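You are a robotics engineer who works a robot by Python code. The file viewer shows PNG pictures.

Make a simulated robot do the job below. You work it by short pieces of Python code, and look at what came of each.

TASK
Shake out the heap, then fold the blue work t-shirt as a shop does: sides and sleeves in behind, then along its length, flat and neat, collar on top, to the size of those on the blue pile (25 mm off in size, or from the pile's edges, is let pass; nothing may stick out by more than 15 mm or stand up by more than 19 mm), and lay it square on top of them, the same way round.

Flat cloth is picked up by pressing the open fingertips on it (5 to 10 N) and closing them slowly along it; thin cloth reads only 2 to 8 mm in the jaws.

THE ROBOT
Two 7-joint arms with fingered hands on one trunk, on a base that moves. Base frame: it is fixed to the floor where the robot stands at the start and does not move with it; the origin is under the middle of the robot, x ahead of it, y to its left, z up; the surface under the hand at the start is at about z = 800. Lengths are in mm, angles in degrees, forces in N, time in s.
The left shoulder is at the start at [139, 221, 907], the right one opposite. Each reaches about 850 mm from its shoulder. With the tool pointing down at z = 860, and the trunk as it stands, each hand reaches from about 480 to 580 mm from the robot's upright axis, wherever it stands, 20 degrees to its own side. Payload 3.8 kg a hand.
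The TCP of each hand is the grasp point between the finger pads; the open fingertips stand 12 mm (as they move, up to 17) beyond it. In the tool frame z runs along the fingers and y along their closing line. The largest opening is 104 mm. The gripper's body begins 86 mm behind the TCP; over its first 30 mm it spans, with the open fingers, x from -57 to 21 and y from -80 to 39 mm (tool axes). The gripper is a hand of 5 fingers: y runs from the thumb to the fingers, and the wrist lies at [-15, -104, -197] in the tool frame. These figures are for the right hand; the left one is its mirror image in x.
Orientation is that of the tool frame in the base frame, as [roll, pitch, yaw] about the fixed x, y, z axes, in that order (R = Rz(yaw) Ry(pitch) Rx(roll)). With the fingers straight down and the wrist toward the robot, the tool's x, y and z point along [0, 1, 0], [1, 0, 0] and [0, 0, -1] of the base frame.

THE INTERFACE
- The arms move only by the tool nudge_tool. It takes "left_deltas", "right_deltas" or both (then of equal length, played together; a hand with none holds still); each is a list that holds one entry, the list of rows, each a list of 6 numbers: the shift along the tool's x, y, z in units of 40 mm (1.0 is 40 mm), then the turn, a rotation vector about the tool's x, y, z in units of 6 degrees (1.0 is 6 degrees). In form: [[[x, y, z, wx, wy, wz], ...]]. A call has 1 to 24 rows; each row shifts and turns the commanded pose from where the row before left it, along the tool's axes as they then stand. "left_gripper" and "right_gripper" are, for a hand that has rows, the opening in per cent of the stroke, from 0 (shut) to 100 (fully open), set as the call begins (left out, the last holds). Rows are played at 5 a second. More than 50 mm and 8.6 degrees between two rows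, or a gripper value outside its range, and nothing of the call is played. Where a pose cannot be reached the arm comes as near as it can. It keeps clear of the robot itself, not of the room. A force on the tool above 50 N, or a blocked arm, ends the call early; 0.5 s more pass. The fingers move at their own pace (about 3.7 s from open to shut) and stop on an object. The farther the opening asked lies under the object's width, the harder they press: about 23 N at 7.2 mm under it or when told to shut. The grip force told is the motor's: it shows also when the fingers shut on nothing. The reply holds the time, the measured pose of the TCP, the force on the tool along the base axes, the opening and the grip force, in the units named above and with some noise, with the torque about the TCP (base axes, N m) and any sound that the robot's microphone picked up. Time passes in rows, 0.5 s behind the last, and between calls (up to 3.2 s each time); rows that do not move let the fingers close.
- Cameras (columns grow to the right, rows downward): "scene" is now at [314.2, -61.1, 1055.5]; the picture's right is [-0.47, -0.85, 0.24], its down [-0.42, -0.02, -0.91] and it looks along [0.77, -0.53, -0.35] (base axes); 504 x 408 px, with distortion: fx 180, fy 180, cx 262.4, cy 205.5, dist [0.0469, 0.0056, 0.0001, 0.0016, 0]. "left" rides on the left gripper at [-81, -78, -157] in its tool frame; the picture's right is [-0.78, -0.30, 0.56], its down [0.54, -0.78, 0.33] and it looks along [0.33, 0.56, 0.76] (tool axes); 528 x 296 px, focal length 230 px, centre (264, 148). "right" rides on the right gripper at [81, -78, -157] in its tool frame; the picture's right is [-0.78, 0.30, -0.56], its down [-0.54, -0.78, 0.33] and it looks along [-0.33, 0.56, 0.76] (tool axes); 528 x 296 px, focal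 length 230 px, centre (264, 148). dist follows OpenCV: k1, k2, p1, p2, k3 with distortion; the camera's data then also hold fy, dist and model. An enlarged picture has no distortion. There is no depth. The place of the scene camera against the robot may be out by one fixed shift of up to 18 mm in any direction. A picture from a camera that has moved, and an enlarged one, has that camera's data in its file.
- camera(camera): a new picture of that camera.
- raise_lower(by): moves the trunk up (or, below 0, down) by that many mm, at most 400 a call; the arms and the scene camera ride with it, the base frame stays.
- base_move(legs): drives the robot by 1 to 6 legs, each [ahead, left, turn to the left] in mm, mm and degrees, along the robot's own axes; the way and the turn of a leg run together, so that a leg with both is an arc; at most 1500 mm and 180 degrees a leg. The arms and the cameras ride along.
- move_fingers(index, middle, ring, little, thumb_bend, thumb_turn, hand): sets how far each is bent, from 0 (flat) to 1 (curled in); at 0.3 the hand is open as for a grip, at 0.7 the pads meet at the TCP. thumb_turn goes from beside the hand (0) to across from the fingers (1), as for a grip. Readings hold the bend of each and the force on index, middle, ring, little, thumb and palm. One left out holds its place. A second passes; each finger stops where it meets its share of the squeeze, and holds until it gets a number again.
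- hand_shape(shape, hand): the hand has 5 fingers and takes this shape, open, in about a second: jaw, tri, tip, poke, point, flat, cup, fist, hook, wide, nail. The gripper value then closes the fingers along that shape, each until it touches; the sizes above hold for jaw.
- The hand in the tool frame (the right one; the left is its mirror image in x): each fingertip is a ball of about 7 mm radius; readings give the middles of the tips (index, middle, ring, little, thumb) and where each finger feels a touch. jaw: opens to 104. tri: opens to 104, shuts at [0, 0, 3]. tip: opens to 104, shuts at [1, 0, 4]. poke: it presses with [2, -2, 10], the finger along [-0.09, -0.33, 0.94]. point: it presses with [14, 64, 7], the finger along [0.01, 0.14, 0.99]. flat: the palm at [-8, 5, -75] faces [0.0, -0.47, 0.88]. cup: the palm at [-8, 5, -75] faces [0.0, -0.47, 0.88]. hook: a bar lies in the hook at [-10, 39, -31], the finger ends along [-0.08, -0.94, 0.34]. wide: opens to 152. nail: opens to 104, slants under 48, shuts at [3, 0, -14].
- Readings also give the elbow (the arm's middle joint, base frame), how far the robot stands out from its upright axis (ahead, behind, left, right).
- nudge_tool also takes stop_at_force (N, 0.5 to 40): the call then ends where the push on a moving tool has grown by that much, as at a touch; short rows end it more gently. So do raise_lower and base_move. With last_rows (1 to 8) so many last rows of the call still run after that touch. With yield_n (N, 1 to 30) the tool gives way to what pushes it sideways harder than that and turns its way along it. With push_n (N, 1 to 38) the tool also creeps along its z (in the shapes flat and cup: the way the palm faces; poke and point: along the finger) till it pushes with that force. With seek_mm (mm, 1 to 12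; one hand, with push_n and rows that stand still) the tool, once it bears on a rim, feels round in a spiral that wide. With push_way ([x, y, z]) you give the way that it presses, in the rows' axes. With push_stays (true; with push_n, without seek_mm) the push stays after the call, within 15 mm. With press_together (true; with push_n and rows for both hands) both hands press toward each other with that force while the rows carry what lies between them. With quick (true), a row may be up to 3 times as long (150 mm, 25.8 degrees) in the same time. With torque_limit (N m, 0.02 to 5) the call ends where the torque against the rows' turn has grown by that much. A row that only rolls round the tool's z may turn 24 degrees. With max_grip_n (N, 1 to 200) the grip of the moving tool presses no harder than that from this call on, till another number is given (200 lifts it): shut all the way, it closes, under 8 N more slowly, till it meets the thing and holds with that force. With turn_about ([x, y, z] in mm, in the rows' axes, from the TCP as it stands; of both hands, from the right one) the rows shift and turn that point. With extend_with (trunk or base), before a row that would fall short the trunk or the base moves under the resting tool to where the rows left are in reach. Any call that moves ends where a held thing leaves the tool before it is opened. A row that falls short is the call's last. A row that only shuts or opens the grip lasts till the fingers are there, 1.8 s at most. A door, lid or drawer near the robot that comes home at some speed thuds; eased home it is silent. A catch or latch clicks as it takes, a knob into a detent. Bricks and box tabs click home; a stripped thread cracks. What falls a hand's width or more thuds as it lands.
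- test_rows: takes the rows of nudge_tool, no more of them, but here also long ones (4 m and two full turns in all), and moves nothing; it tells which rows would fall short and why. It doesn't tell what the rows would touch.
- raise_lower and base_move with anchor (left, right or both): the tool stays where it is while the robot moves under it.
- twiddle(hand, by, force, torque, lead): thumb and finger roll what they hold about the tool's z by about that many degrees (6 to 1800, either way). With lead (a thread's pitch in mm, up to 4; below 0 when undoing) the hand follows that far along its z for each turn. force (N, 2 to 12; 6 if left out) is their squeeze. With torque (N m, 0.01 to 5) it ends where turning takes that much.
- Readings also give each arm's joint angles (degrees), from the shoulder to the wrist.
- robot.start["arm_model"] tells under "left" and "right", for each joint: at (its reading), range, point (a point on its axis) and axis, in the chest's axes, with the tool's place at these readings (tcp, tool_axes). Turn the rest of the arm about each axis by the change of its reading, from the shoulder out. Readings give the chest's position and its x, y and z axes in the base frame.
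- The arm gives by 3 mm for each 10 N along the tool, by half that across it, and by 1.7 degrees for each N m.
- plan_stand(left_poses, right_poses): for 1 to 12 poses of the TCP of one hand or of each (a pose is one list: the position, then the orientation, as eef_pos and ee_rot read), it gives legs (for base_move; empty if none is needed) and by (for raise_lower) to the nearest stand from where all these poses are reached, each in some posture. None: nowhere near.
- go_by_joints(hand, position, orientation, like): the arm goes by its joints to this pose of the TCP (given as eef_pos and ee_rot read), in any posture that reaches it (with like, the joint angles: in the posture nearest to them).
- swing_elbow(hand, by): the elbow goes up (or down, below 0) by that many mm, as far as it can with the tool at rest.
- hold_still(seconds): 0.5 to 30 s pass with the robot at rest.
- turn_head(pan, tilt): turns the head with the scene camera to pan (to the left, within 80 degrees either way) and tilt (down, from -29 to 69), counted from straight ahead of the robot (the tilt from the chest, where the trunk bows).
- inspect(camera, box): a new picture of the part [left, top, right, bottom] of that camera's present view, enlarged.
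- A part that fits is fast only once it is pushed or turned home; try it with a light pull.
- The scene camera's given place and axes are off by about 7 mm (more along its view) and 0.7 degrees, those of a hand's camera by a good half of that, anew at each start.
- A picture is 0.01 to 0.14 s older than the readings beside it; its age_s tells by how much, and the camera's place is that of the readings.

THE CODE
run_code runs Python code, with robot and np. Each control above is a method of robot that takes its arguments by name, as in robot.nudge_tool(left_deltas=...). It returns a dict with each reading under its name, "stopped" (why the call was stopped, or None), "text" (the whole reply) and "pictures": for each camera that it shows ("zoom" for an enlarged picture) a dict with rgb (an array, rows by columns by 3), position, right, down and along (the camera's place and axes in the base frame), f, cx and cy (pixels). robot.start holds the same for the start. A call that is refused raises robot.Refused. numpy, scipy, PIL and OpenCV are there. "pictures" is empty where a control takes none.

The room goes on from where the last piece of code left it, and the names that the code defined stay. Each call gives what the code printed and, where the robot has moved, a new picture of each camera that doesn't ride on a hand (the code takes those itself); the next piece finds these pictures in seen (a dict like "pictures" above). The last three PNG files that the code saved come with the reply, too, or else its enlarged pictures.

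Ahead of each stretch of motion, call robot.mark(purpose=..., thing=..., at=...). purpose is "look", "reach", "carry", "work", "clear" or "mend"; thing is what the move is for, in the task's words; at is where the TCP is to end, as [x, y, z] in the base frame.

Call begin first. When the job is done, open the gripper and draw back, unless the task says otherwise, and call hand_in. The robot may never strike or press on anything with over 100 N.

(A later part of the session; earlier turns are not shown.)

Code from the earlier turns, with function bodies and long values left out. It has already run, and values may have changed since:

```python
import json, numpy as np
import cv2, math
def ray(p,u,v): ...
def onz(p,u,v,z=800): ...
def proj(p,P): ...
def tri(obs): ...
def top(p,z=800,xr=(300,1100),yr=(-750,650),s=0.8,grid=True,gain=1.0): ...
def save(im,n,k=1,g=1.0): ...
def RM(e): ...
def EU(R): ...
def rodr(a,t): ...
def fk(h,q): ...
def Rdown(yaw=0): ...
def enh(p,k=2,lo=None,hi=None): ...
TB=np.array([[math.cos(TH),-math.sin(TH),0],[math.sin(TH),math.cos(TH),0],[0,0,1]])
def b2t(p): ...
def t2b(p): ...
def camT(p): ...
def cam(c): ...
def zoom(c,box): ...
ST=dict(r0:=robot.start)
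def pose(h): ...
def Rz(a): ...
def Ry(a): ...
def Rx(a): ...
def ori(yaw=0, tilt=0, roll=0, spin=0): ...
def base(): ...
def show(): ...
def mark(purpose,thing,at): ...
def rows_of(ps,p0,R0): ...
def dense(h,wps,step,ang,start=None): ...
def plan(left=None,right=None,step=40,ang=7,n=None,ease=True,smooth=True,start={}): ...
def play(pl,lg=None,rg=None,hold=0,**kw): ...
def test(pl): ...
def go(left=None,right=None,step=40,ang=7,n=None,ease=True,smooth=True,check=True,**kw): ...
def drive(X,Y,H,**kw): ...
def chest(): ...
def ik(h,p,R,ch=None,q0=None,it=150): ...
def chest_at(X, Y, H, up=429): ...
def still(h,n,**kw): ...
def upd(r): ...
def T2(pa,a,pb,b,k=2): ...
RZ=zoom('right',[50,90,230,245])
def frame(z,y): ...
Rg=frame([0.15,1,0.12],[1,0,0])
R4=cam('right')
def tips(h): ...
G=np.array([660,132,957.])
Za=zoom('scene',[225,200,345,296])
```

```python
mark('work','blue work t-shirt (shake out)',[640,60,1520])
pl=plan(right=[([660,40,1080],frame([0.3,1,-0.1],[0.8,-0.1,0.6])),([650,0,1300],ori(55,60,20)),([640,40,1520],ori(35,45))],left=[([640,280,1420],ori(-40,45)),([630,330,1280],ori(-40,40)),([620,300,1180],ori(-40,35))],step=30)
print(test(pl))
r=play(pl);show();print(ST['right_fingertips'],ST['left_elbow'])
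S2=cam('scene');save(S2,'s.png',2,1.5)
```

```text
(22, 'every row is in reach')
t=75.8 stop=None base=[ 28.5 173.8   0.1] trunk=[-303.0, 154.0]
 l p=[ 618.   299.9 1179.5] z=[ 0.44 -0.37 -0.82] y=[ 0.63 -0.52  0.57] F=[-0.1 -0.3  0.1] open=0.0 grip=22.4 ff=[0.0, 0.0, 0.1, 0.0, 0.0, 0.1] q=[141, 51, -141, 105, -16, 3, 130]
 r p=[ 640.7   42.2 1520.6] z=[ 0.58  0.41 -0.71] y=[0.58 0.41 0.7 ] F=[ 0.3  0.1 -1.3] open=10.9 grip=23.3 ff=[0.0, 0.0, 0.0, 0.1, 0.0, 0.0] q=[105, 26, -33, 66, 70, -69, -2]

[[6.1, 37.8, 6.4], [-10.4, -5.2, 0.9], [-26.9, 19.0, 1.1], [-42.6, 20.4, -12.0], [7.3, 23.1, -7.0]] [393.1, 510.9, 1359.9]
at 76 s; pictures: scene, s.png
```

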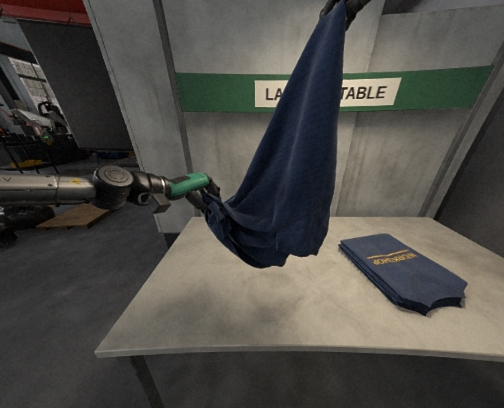

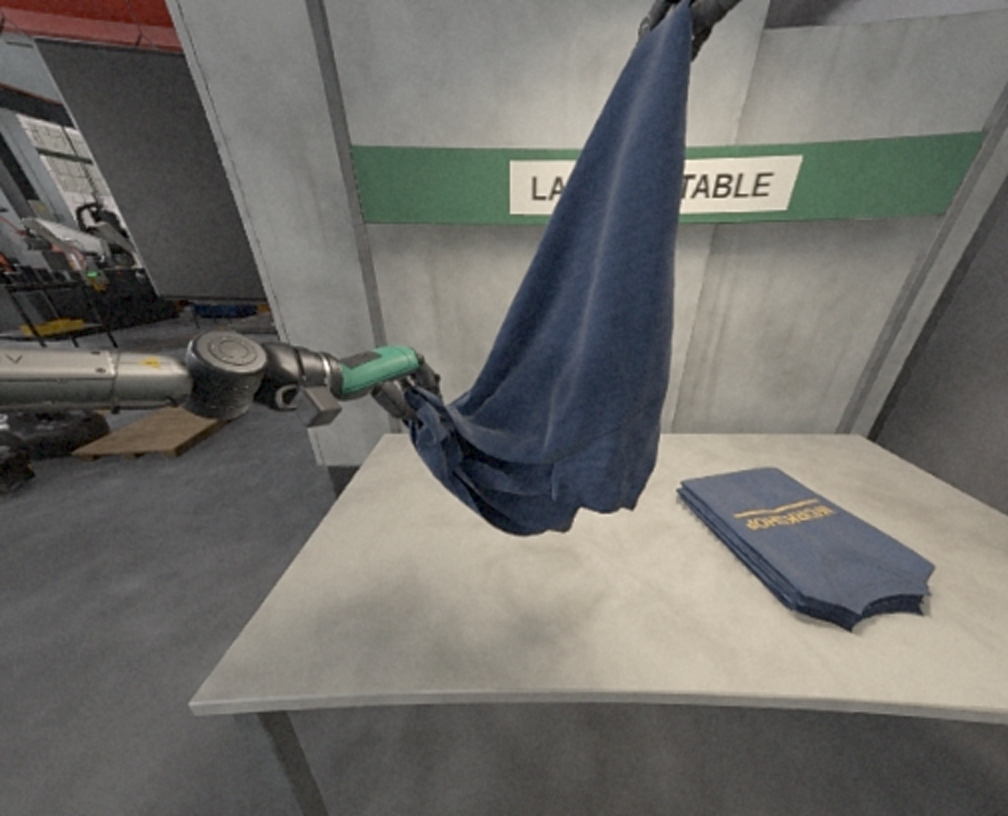

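```python
mark('clear','blue work t-shirt',[590,380,1230])
p,R=pose('left')
go(left=[(p+[0,0,1],R),(p+[0,0,2],R)],n=8,lg=90)
go(left=[([580,370,1230],ori(-45,45))],step=25);show();print(ST['right_fingertips'],ST['left_elbow'])
S2=cam('scene');save(S2,'s.png',2,1.5)
save(cam('left'),'l.png',2,1.5)
```

```text
t=80.3 stop=None base=[ 28.5 173.8   0.1] trunk=[-303.0, 154.0]
 l p=[ 579.1  370.7 1230.5] z=[ 0.5  -0.5  -0.71] y=[ 0.5 -0.5  0.7] F=[ 0.2 -0.6  0.7] open=94.9 grip=0.2 ff=[0.1, 0.0, 0.1, 0.1, 0.0, 0.0] q=[136, 75, -127, 108, -23, 18, 123]
 r p=[ 640.6   41.5 1520.8] z=[ 0.58  0.41 -0.71] y=[0.58 0.41 0.71] F=[-0.3  0.6 -1.2] open=10.9 grip=23.0 ff=[0.1, 0.0, 0.0, 0.1, 0.1, 0.0] q=[106, 27, -35, 66, 72, -68, -1]

[[6.1, 37.8, 6.4], [-10.4, -5.2, 0.9], [-26.9, 19.0, 1.1], [-42.6, 20.4, -12.0], [6.7, 22.0, -7.6]] [351.0, 587.9, 1283.1]
at 81 s; pictures: scene, s.png, l.png
```

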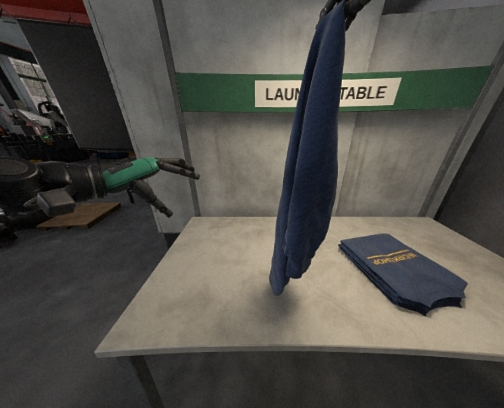

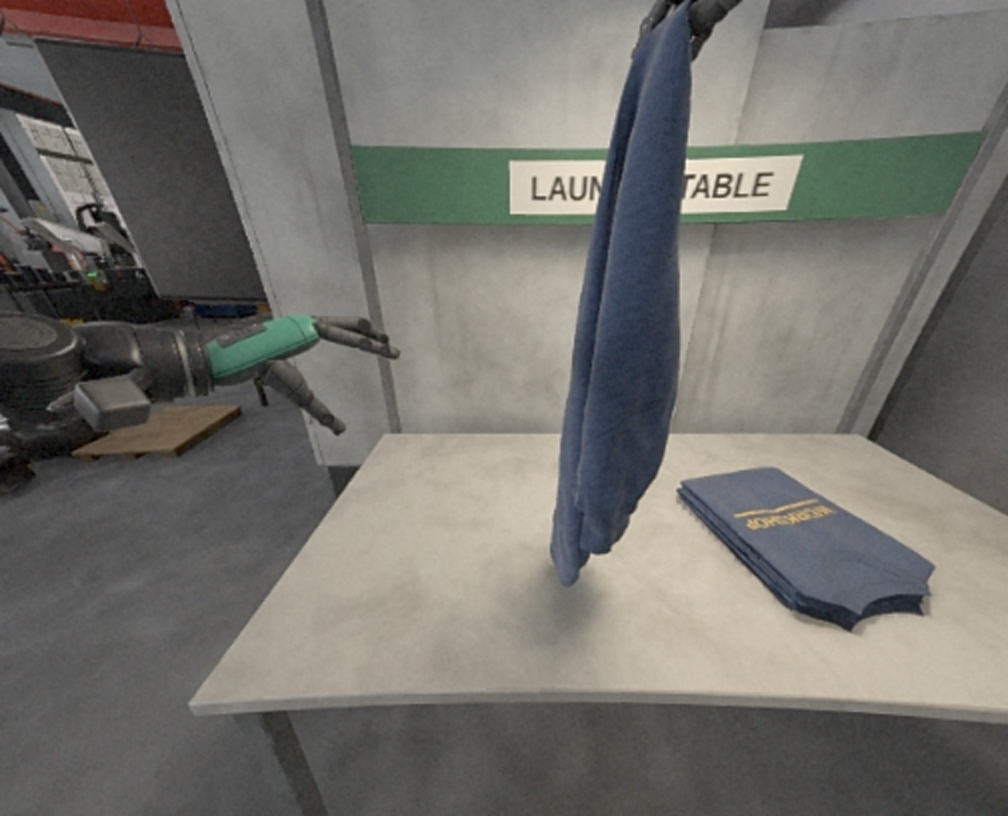

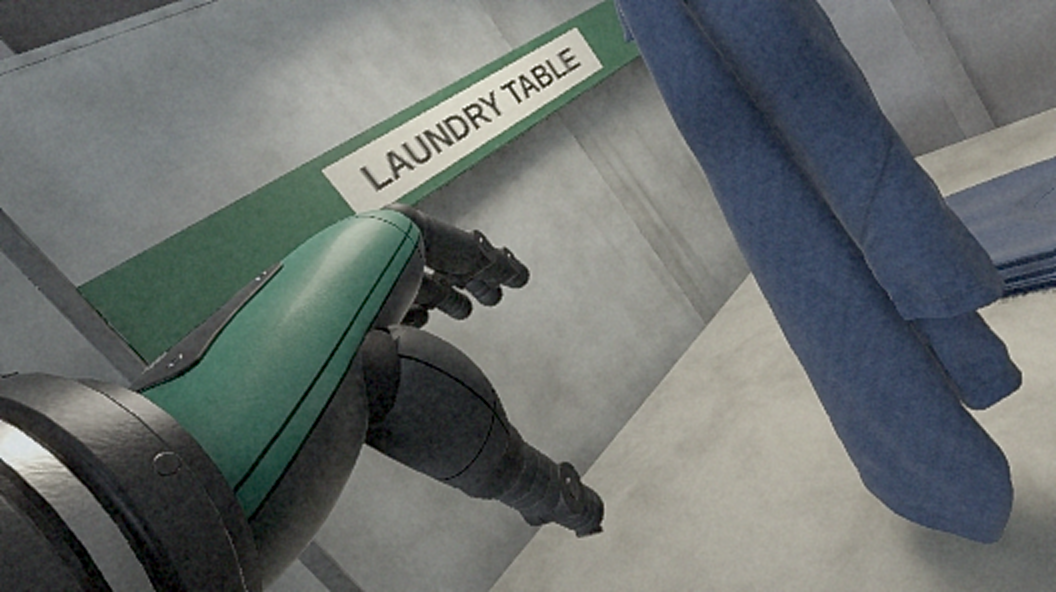

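```python
Za=zoom('scene',[240,140,380,300]);save(enh(Za),'z.png')
Zb=zoom('scene',[250,0,390,150]);save(enh(Zb),'z2.png')
LZ=zoom('left',[300,0,528,200]);save(enh(LZ),'l.png')
```

```text
at 83 s; pictures: z.png, z2.png, l.png
```

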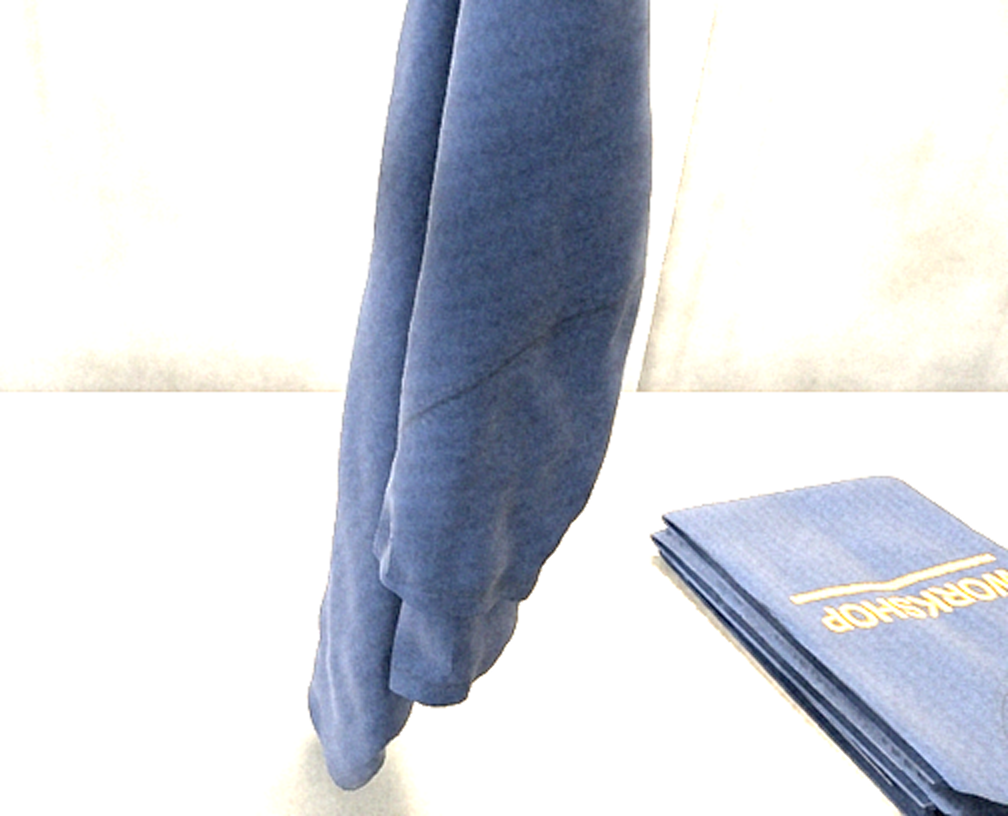

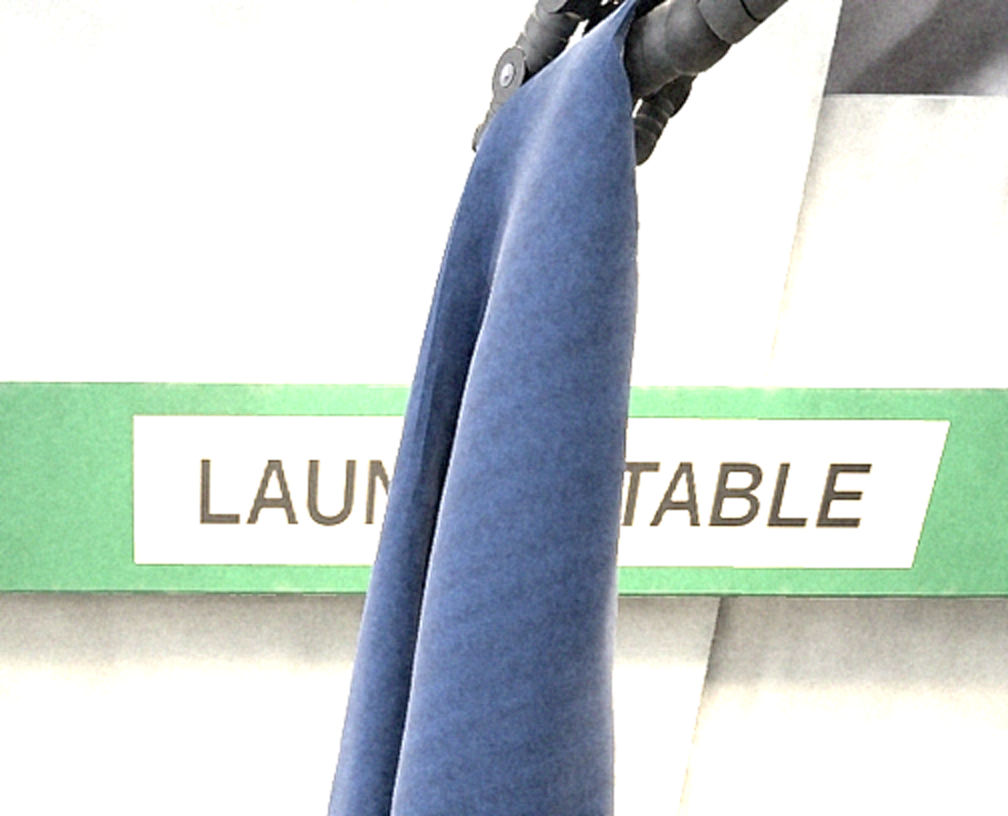

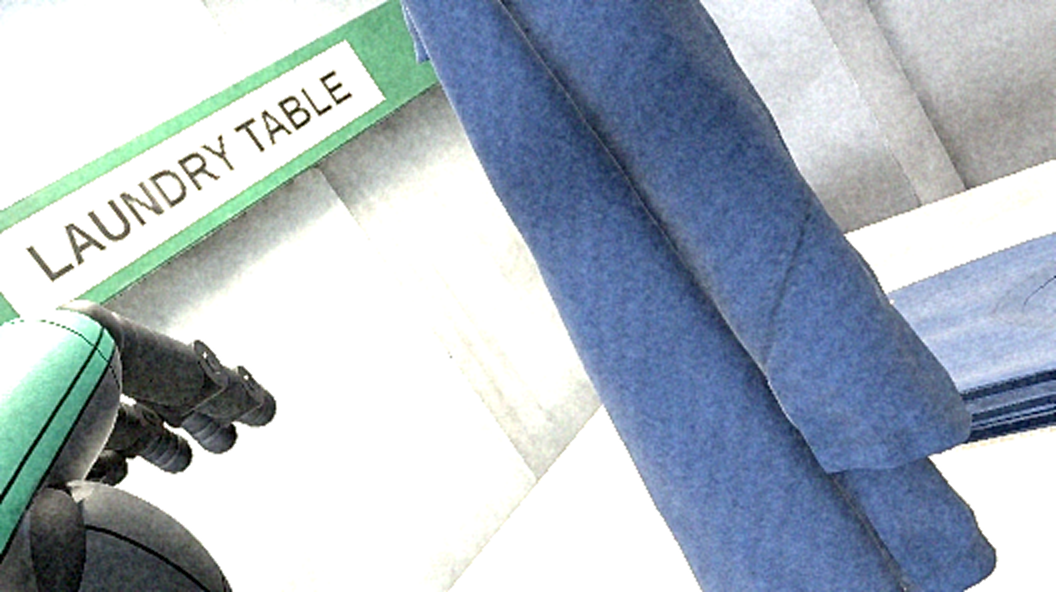

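```python
save(cam('right'),'r.png',2,1.8)
```

```text
at 83 s; pictures: r.png
```

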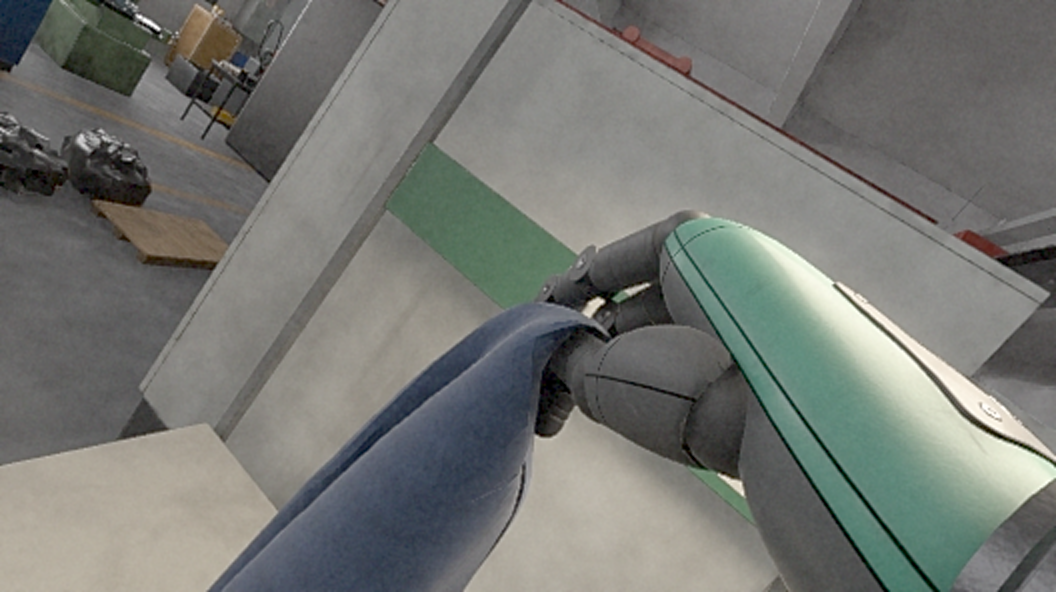

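```python
def hd(a,p=0): return np.array([math.cos(math.radians(a))*math.cos(math.radians(p)),math.sin(math.radians(a))*math.cos(math.radians(p)),math.sin(math.radians(p))])
Rr=frame(hd(60,-30),hd(150))
print(ik('right',[600,130,1570],Rr)[:3])
pl=plan(right=[([600,130,1570],Rr)],ang=6);print(test(pl))
```

```text
(array([ 121.63684482,    8.38776385,  -26.63060715,   24.90571305,  106.7129289 ,  -99.210957  , -117.30076209]), 47.400550772306254, 13.081019426890238)
(19, 'right hand would fall short: row 11, 12, 13, 14, 15, 16, 17, 18 (row 11: the arm is stretched; short by 4.0 mm and 4.0 degrees; no clear posture reaches the last pose from here; it does with the base 100.0 mm ahead and 0.0 to the left and the trunk moved by 150.0; with extend_with the robot looks for a place from which the rows are in reach)')
at 83 s; pictures: scene
```

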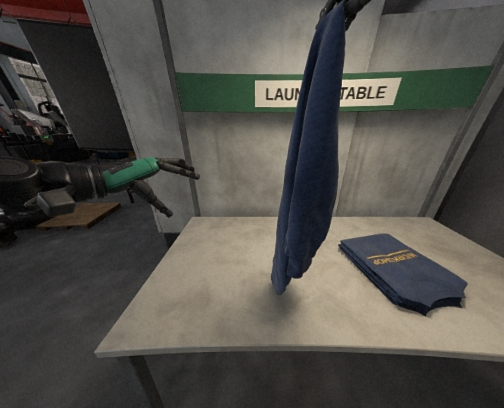

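```python
print(chest())
for P in ([600,100,1570],[560,60,1570],[560,0,1570]):
  for psi in(130,150):
    for pt in(-30,0):
        q,e,a,_=ik('right',P,frame(hd(psi-90,pt),hd(psi)),chest_at(28,174,0),it=80);print(P,psi,pt,round(e),round(a),q.round())
```

```text
(array([  16.3802331 ,  173.27304454, 1231.7       ]), array([[ 0.9980041 ,  0.00035237,  0.06381914],
       [-0.00040364,  0.99999592, -0.00012958],
       [-0.0638    ,  0.0001    ,  0.998     ]]))
[600, 100, 1570] 130 -30 0 0 [  96.   25.  -36.   61.  110.  -89. -103.]
[600, 100, 1570] 130 0 0 0 [  70.   24.  -15.   85.  104.  -72. -118.]
[600, 100, 1570] 150 -30 0 0 [ 114.    8.  -37.   11.  113. -112. -134.]
[600, 100, 1570] 150 0 0 0 [  80.   16.  -12.   58.  115.  -93. -133.]
[560, 60, 1570] 130 -30 0 0 [ 92.  34. -34.  72. 114. -90. -98.]
[560, 60, 1570] 130 0 0 0 [  65.   30.   -9.   93.  108.  -75. -114.]
[560, 60, 1570] 150 -30 0 0 [ 102.   25.  -40.   47.  127. -107. -118.]
[560, 60, 1570] 150 0 0 0 [  74.   22.   -9.   70.  119.  -94. -127.]
[560, 0, 1570] 130 -30 0 0 [  94.   39.  -34.   68.  119.  -95. -103.]
[560, 0, 1570] 130 0 0 0 [  65.   33.   -4.   88.  112.  -82. -117.]
[560, 0, 1570] 150 -30 0 0 [ 106.   29.  -45.   39.  130. -113. -124.]
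[560, 0, 1570] 150 0 0 0 [  76.   28.   -8.   64.  124. -100. -129.]
at 83 s; pictures: none, as the robot has not moved
```

```python
mark('work','blue work t-shirt (shake out)',[590,90,1600])
upd(robot.raise_lower(by=150))
Rr=frame(hd(55,-15),hd(145))
go(right=[([590,90,1600],Rr)],ang=6);show();print(chest(),ST['right_fingertips'])
upd(robot.hold_still(seconds=1.5))
S2=cam('scene');save(S2,'s.png',2,1.5)
save(cam('left'),'l.png',2,1.5)
```

```text
t=89.6 stop=None base=[ 28.5 173.8   0.1] trunk=[-453.0, 4.0]
 l p=[ 579.8  370.5 1380.3] z=[ 0.5  -0.5  -0.71] y=[ 0.5  -0.5   0.71] F=[-0.2 -0.1  0.4] open=94.9 grip=0.0 ff=[0.0, 0.0, 0.1, 0.1, 0.0, 0.0] q=[110, 74, -102, 104, -34, 20, 130]
 r p=[ 589.9   90.3 1602.2] z=[ 0.55  0.79 -0.26] y=[-0.82  0.57  0.01] F=[ 0.3 -0.1 -1.4] open=10.9 grip=22.7 ff=[0.0, 0.0, 0.1, 0.0, 0.0, 0.1] q=[99, 12, -13, 37, 102, -102, -127]

(array([  -2.21742134,  173.53236886, 1382.9       ]), array([[ 0.99999592,  0.00035237,  0.00047276],
       [-0.00035237,  0.99999592,  0.00016278],
       [-0.0005    , -0.0001    ,  1.        ]])) [[6.1, 37.8, 6.4], [-10.7, -7.2, 0.1], [-26.9, 19.0, 1.1], [-42.6, 20.4, -12.0], [7.9, 23.2, -7.0]]
at 91 s; pictures: scene, s.png, l.png
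```

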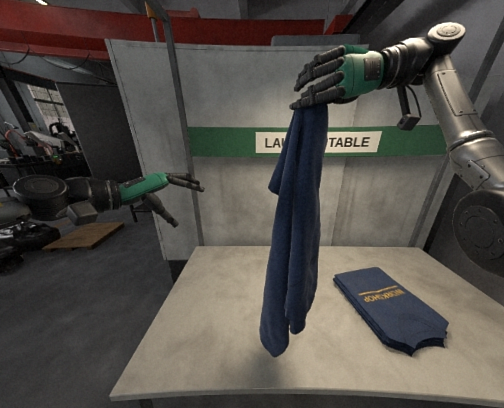

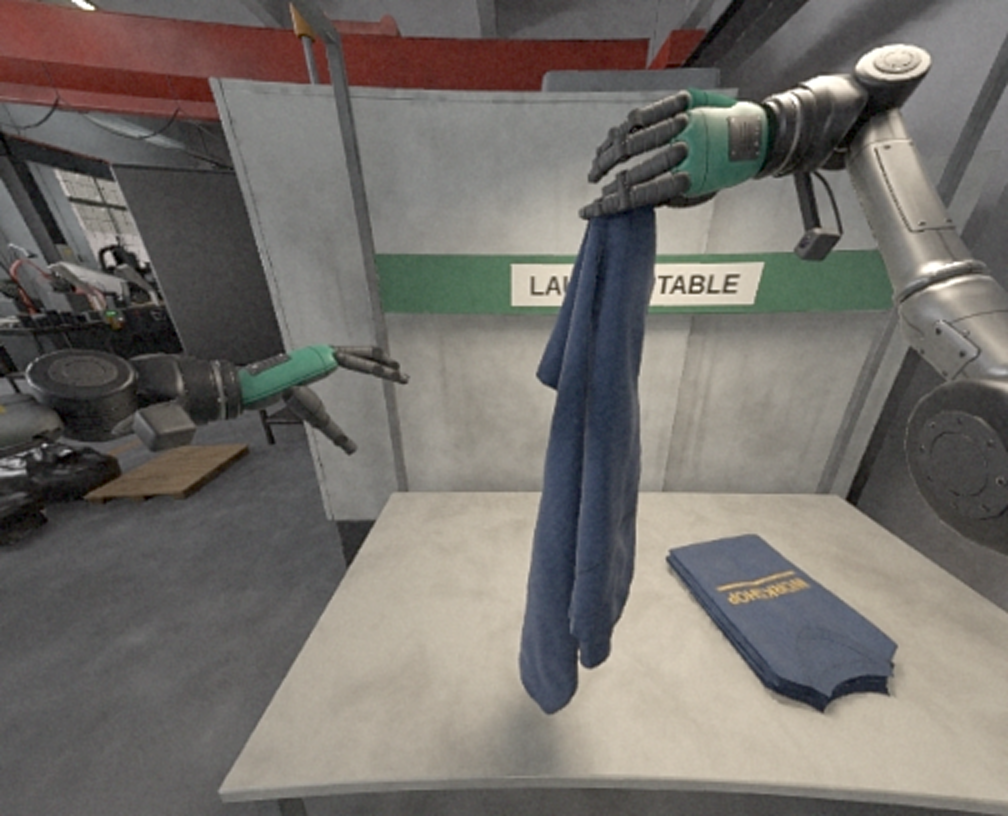

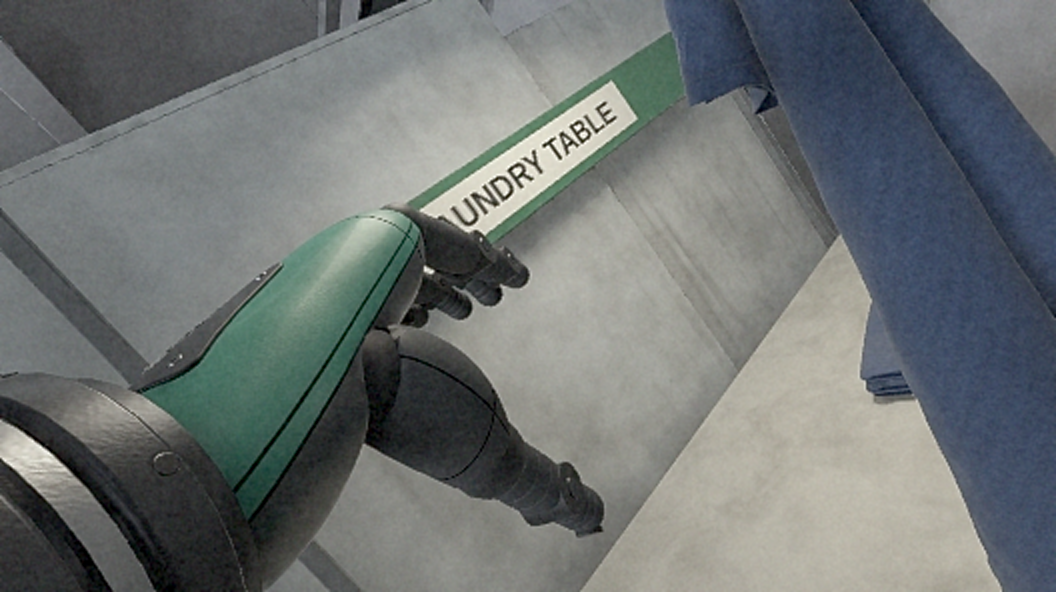

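```python
Za=zoom('scene',[230,220,370,362]);save(enh(Za),'z.png')
Zb=zoom('scene',[230,90,370,230]);save(enh(Zb),'z2.png')
save(cam('right'),'r.png',2,1.8)
```

```text
at 91 s; pictures: z.png, z2.png, r.png
```

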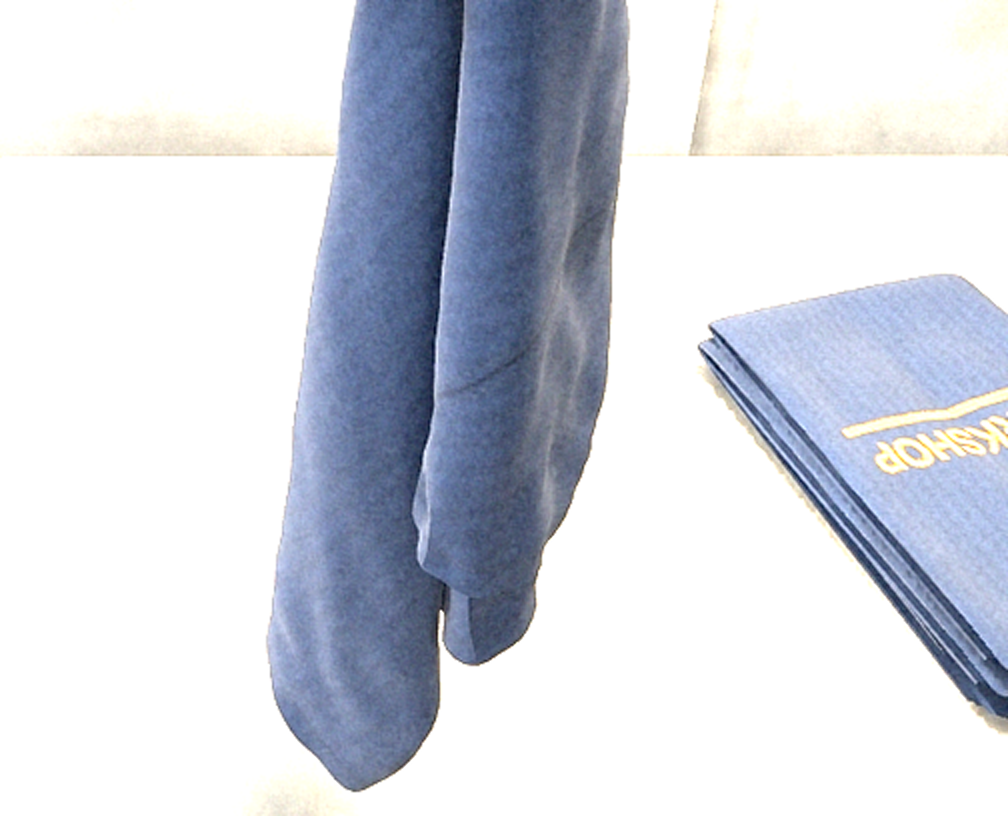

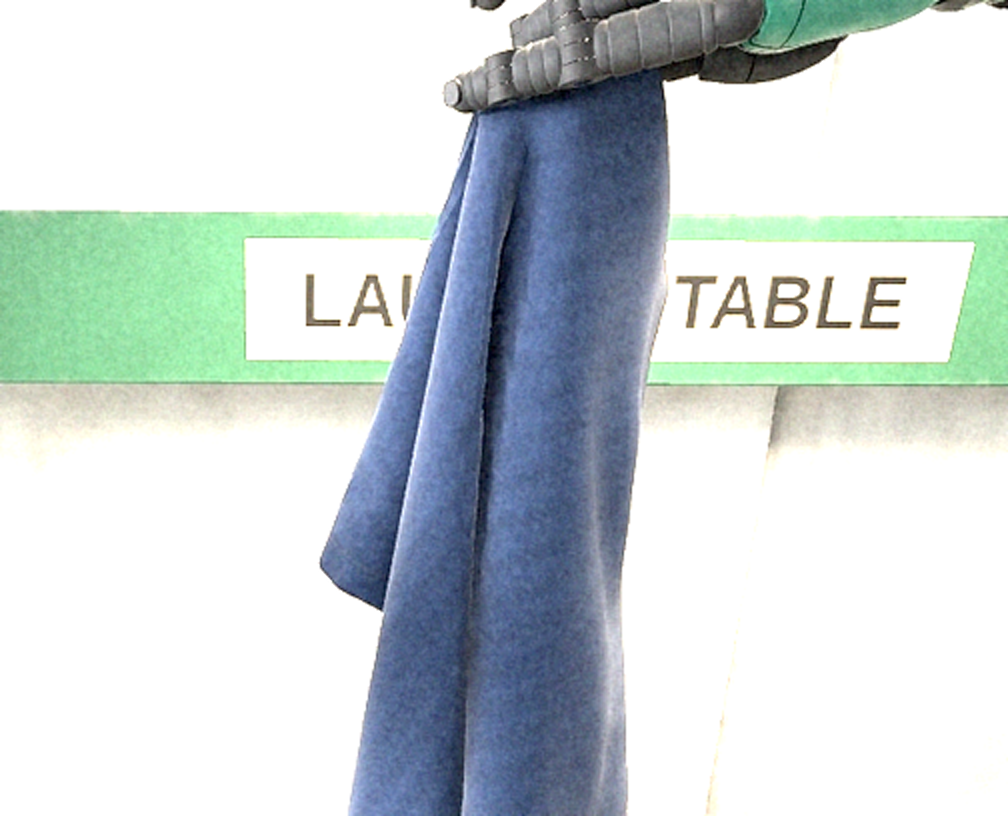

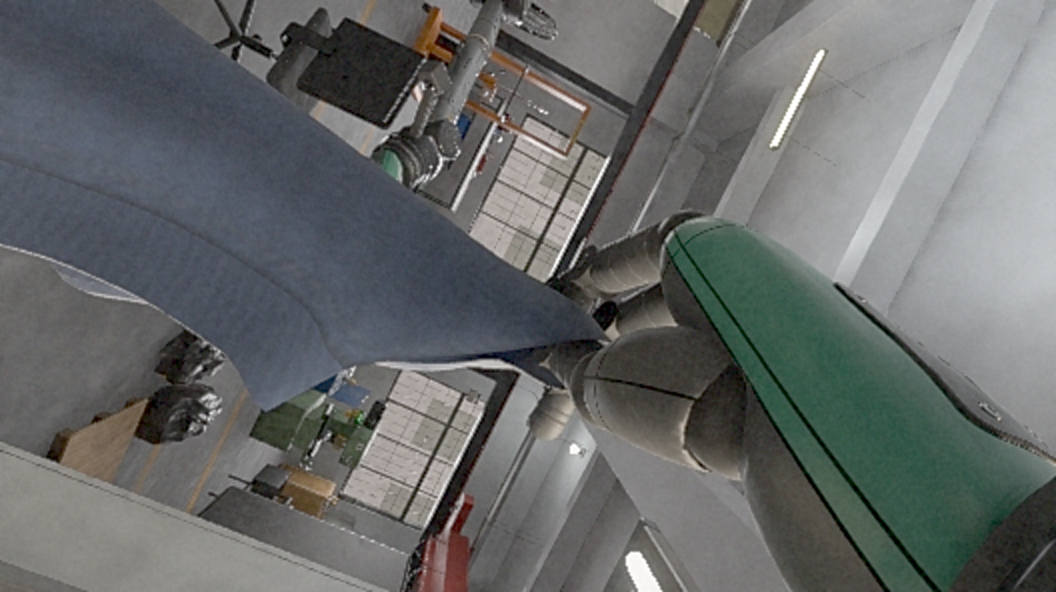

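```python
R5=cam('right');print(R5['position'],tips('right').round())
for uv in[(262,410),(340,365),(0,245),(0,160),(600,340),(200,0)]:
    o,d=ray(R5,uv[0]/2,uv[1]/2);print(uv,[(o+d*(y-o[1])/d[1]).round().tolist() for y in(50,80)])
for uv in[(605,210),(440,395),(470,600),(355,790),(475,665)]:
    o,d=ray(Za,uv[0]/2,uv[1]/2);print(uv,[(o+d*(x-o[0])/d[0]).round().tolist() for x in(560,620)])
ch=chest_at(0,0,0)
for P in ([380,-80],[450,-80],[380,0],[450,0],[450,-160]):
    s=''
    for hz in(70,85,100,115):
        q,e,a,_=ik('right',P+[1560],frame(hd(hz,0),hd(hz+90)),ch,it=60);s+=' R%d:%d/%d'%(hz,e,a)
    for hz in(-110,-130,-150):
        q,e,a,_=ik('left',[P[0]+40,P[1]+20,1190],frame(hd(hz,0),hd(hz+90)),ch,q0=[40,40,-30,100,0,-60,80],it=60);s+=' L%d:%d/%d'%(hz,e,a)
    print(P,s,q.round())
```

```text
[ 553.55433631  -96.43420942 1564.1       ] [[ 562.  116. 1595.]
 [ 597.   88. 1612.]
 [ 579.  108. 1628.]
 [ 573.  101. 1646.]
 [ 566.   96. 1596.]]
(262, 410) [[623.0, 50.0, 1524.0], [637.0, 80.0, 1516.0]]
(340, 365) [[601.0, 50.0, 1539.0], [610.0, 80.0, 1534.0]]
(0, 245) [[608.0, 50.0, 1441.0], [619.0, 80.0, 1415.0]]
(0, 160) [[585.0, 50.0, 1432.0], [592.0, 80.0, 1405.0]]
(600, 340) [[559.0, 50.0, 1611.0], [560.0, 80.0, 1620.0]]
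(200, 0) [[520.0, 50.0, 1461.0], [513.0, 80.0, 1440.0]]
(605, 210) [[560.0, 22.0, 1227.0], [620.0, 0.0, 1181.0]]
(440, 395) [[560.0, 93.0, 1112.0], [620.0, 82.0, 1050.0]]
(470, 600) [[560.0, 68.0, 960.0], [620.0, 53.0, 875.0]]
(355, 790) [[560.0, 129.0, 788.0], [620.0, 122.0, 678.0]]
(475, 665) [[560.0, 62.0, 905.0], [620.0, 46.0, 812.0]]
[380, -80]  R70:0/0 R85:0/0 R100:0/0 R115:15/3 L-110:0/0 L-130:0/0 L-150:0/0 [ 40.  12. -36.  65. 120. -86.   4.]
[450, -80]  R70:0/0 R85:0/0 R100:10/2 R115:101/30 L-110:0/0 L-130:0/0 L-150:0/0 [ 59.  -1. -36.  25. 119. -98. -10.]
[380, 0]  R70:0/0 R85:0/0 R100:0/0 R115:3/0 L-110:0/0 L-130:0/0 L-150:0/0 [ 38.  20. -33.  68. 125. -93.   4.]
[450, 0]  R70:0/0 R85:0/0 R100:0/0 R115:54/19 L-110:0/0 L-130:0/0 L-150:0/0 [  56.    9.  -36.   33.  123. -102.   -8.]
[450, -160]  R70:0/0 R85:0/0 R100:42/11 R115:95/33 L-110:0/0 L-130:0/0 L-150:9/0 [ 62. -11. -35.  17. 116. -92. -12.]
at 91 s; pictures: none, as the robot has not moved
```

```python
def joints(h,p,R,like=None):
    a=dict(hand=h,position=[float(x) for x in t2b(p)],orientation=[float(x) for x in EU(TB@R)])
    if like is not None:a['like']=[float(x) for x in like]
    return upd(robot.go_by_joints(**a))
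mark('reach','second shoulder of the blue work t-shirt',[690,280,1210])
drive(200,130,0,anchor='right');show()
Rr=frame(hd(100,0),hd(190))
go(right=[([590,100,1590],Rr)],ang=6)
Rl=frame(hd(-110,0),hd(-20))
q,e,a,_=ik('left',[690,280,1210],Rl,q0=[40,30,-33,68,110,-80,4]);print(q.round(),e,a)
joints('left',[690,280,1210],Rl,q);show()
S2=cam('scene');save(S2,'s.png',2,1.5)
L5=cam('left');save(L5,'l.png',2,1.5)
```

```text
t=95.5 stop=None base=[200.7 127.6   0.2] trunk=[-452.0, 5.0]
 l p=[ 752.4  324.2 1380.9] z=[ 0.5  -0.5  -0.71] y=[ 0.5  -0.5   0.71] F=[-0.4 -0.4  0.8] open=94.9 grip=0.1 ff=[0.0, 0.1, 0.1, 0.1, 0.1, 0.0] q=[110, 74, -102, 104, -35, 20, 131]
 r p=[ 590.8   89.3 1602. ] z=[ 0.55  0.79 -0.26] y=[-0.82  0.57  0.  ] F=[ 0.4  0.1 -1.5] open=10.9 grip=22.8 ff=[0.0, 0.0, 0.1, 0.0, 0.0, 0.0] q=[78, 16, -8, 96, 107, -92, -90]

[ 21.  23.   1.  82. 109. -78.  14.] 2.898457019905882e-13 3.434962779361072e-14
code35:12: UserWarning: Gimbal lock detected. Setting third angle to zero since it is not possible to uniquely determine all angles.
  joints('left',[690,280,1210],Rl,q);show()
t=102.8 stop=None base=[200.8 127.5   0.2] trunk=[-452.0, 5.0]
 l p=[ 690.7  280.  1209.7] z=[-0.34 -0.94  0.  ] y=[ 0.94 -0.34 -0.  ] F=[-0.4  0.3  0.9] open=94.9 grip=0.2 ff=[0.0, 0.0, 0.0, 0.0, 0.0, 0.0] q=[41, 56, -52, 82, 162, -55, -11]
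 r p=[ 591.2  100.  1589.1] z=[-0.17  0.99  0.  ] y=[-0.99 -0.17  0.01] F=[ 0.3 -0.1 -1.7] open=10.9 grip=22.4 ff=[0.1, 0.1, 0.0, 0.0, 0.0, 0.0] q=[83, 10, -19, 62, 145, -108, -127]
at 103 s; pictures: scene, s.png, l.png
```

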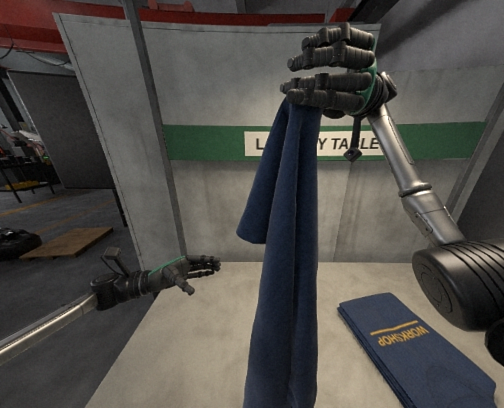

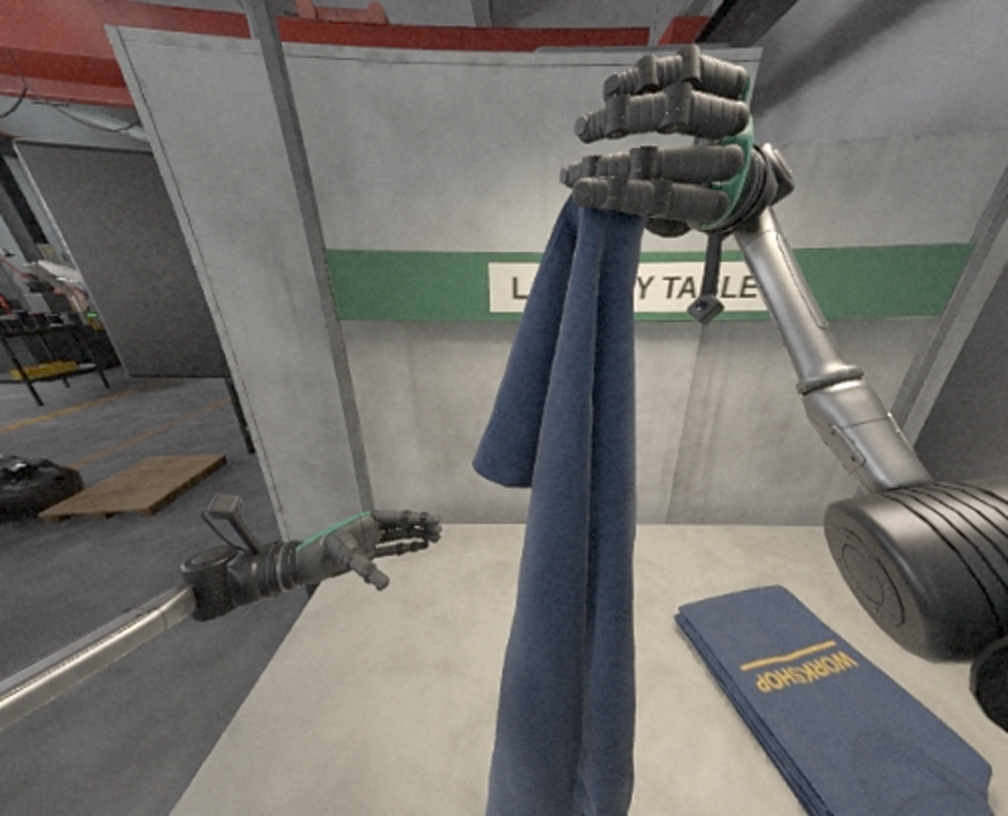

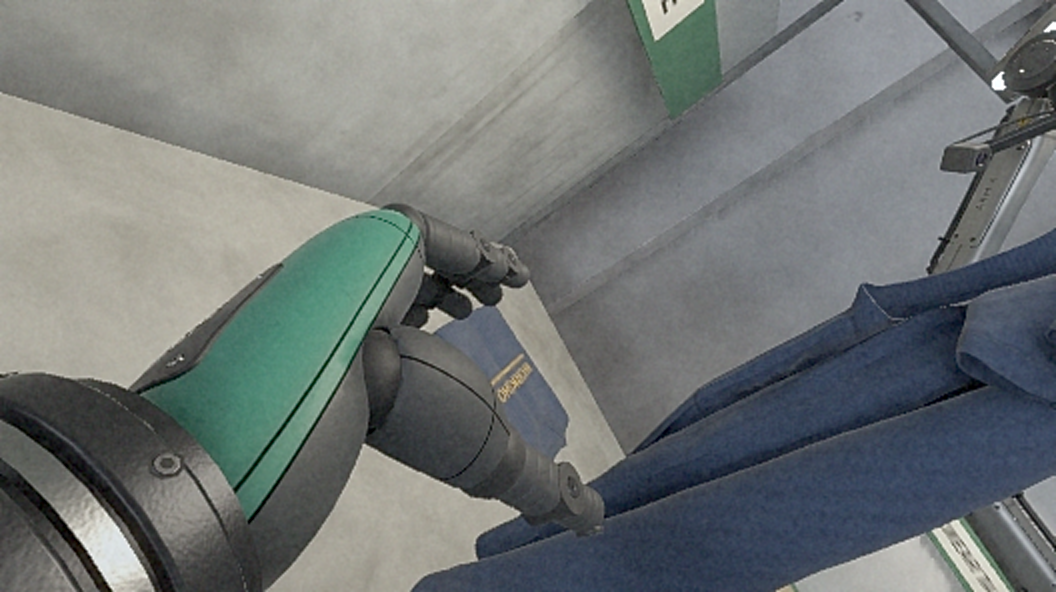

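```python
LZ=zoom('left',[300,110,528,250]);save(enh(LZ),'l.png')
Za=zoom('scene',[230,260,370,408]);save(enh(Za),'z.png')
R5=cam('right');save(R5,'r.png',2,1.8)
print(L5['position'])
for uv in[(865,287),(700,388),(640,450),(1056,232)]:
    o,d=ray(L5,uv[0]/2,uv[1]/2);print(uv,[(o+d*(y-o[1])/d[1]).round().tolist() for y in(50,80,110)])
```

```text
[ 670.25732447  454.15759269 1290.7       ]
(865, 287) [[650.0, 50.0, 1373.0], [652.0, 80.0, 1367.0], [653.0, 110.0, 1361.0]]
(700, 388) [[641.0, 50.0, 1235.0], [643.0, 80.0, 1239.0], [645.0, 110.0, 1243.0]]
(640, 450) [[618.0, 50.0, 1164.0], [622.0, 80.0, 1174.0], [626.0, 110.0, 1183.0]]
(1056, 232) [[625.0, 50.0, 1476.0], [629.0, 80.0, 1463.0], [632.0, 110.0, 1449.0]]
at 103 s; pictures: l.png, z.png, r.png
```

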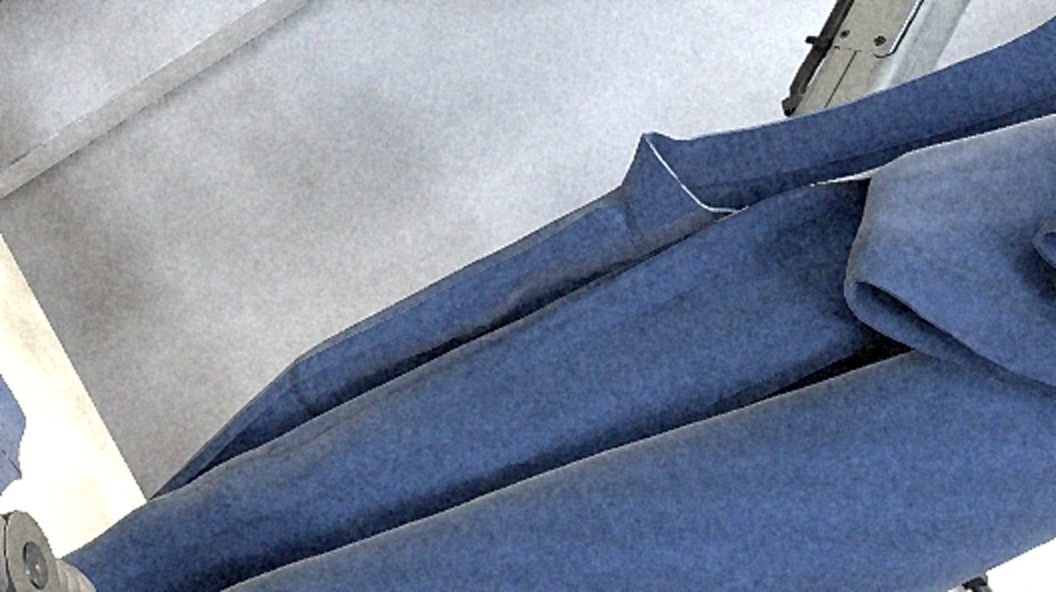

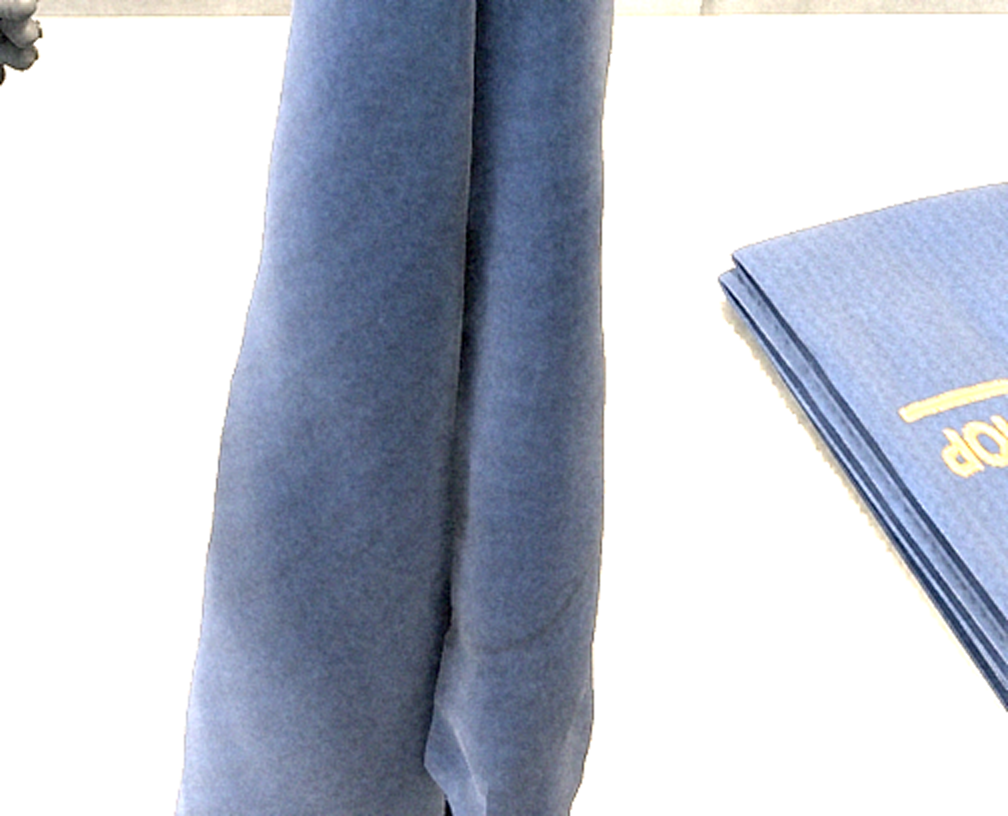

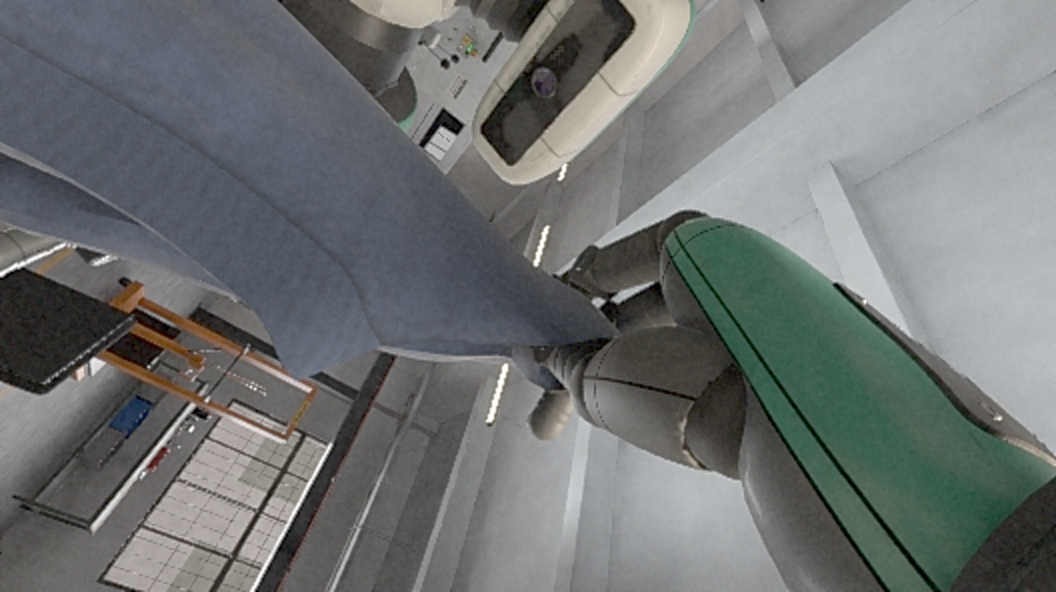

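```python
Rl=frame(hd(-135,0),hd(-45))
go(left=[([705,160,1240],Rl)],lg=60,step=30);show()
L6=cam('left');save(L6,'l.png',2,1.5)
uv=proj(L6,[643,80,1238]);print(uv)
LZ2=zoom('left',[max(0,uv[0]-90),max(0,uv[1]-70),min(528,uv[0]+130),min(296,uv[1]+60)]);save(enh(LZ2),'l2.png')
```

```text
t=104.4 stop=None base=[200.8 127.5   0.2] trunk=[-452.0, 5.0]
 l p=[ 704.7  159.  1239. ] z=[-0.71 -0.7  -0.  ] y=[ 0.7  -0.71  0.  ] F=[-0.4  0.1  0.6] open=63.2 grip=0.1 ff=[0.0, 0.0, 0.1, 0.0, 0.0, 0.0] q=[56, 24, -48, 53, 140, -81, 0]
 r p=[ 591.2   99.7 1589.1] z=[-0.17  0.99  0.  ] y=[-0.99 -0.17  0.  ] F=[ 0.2  0.2 -1.5] open=10.9 grip=23.2 ff=[0.1, 0.0, 0.1, 0.1, 0.0, 0.1] q=[83, 10, -19, 62, 145, -108, -127]

[307.48363502 197.36838465]
at 105 s; pictures: scene, l.png, l2.png
```

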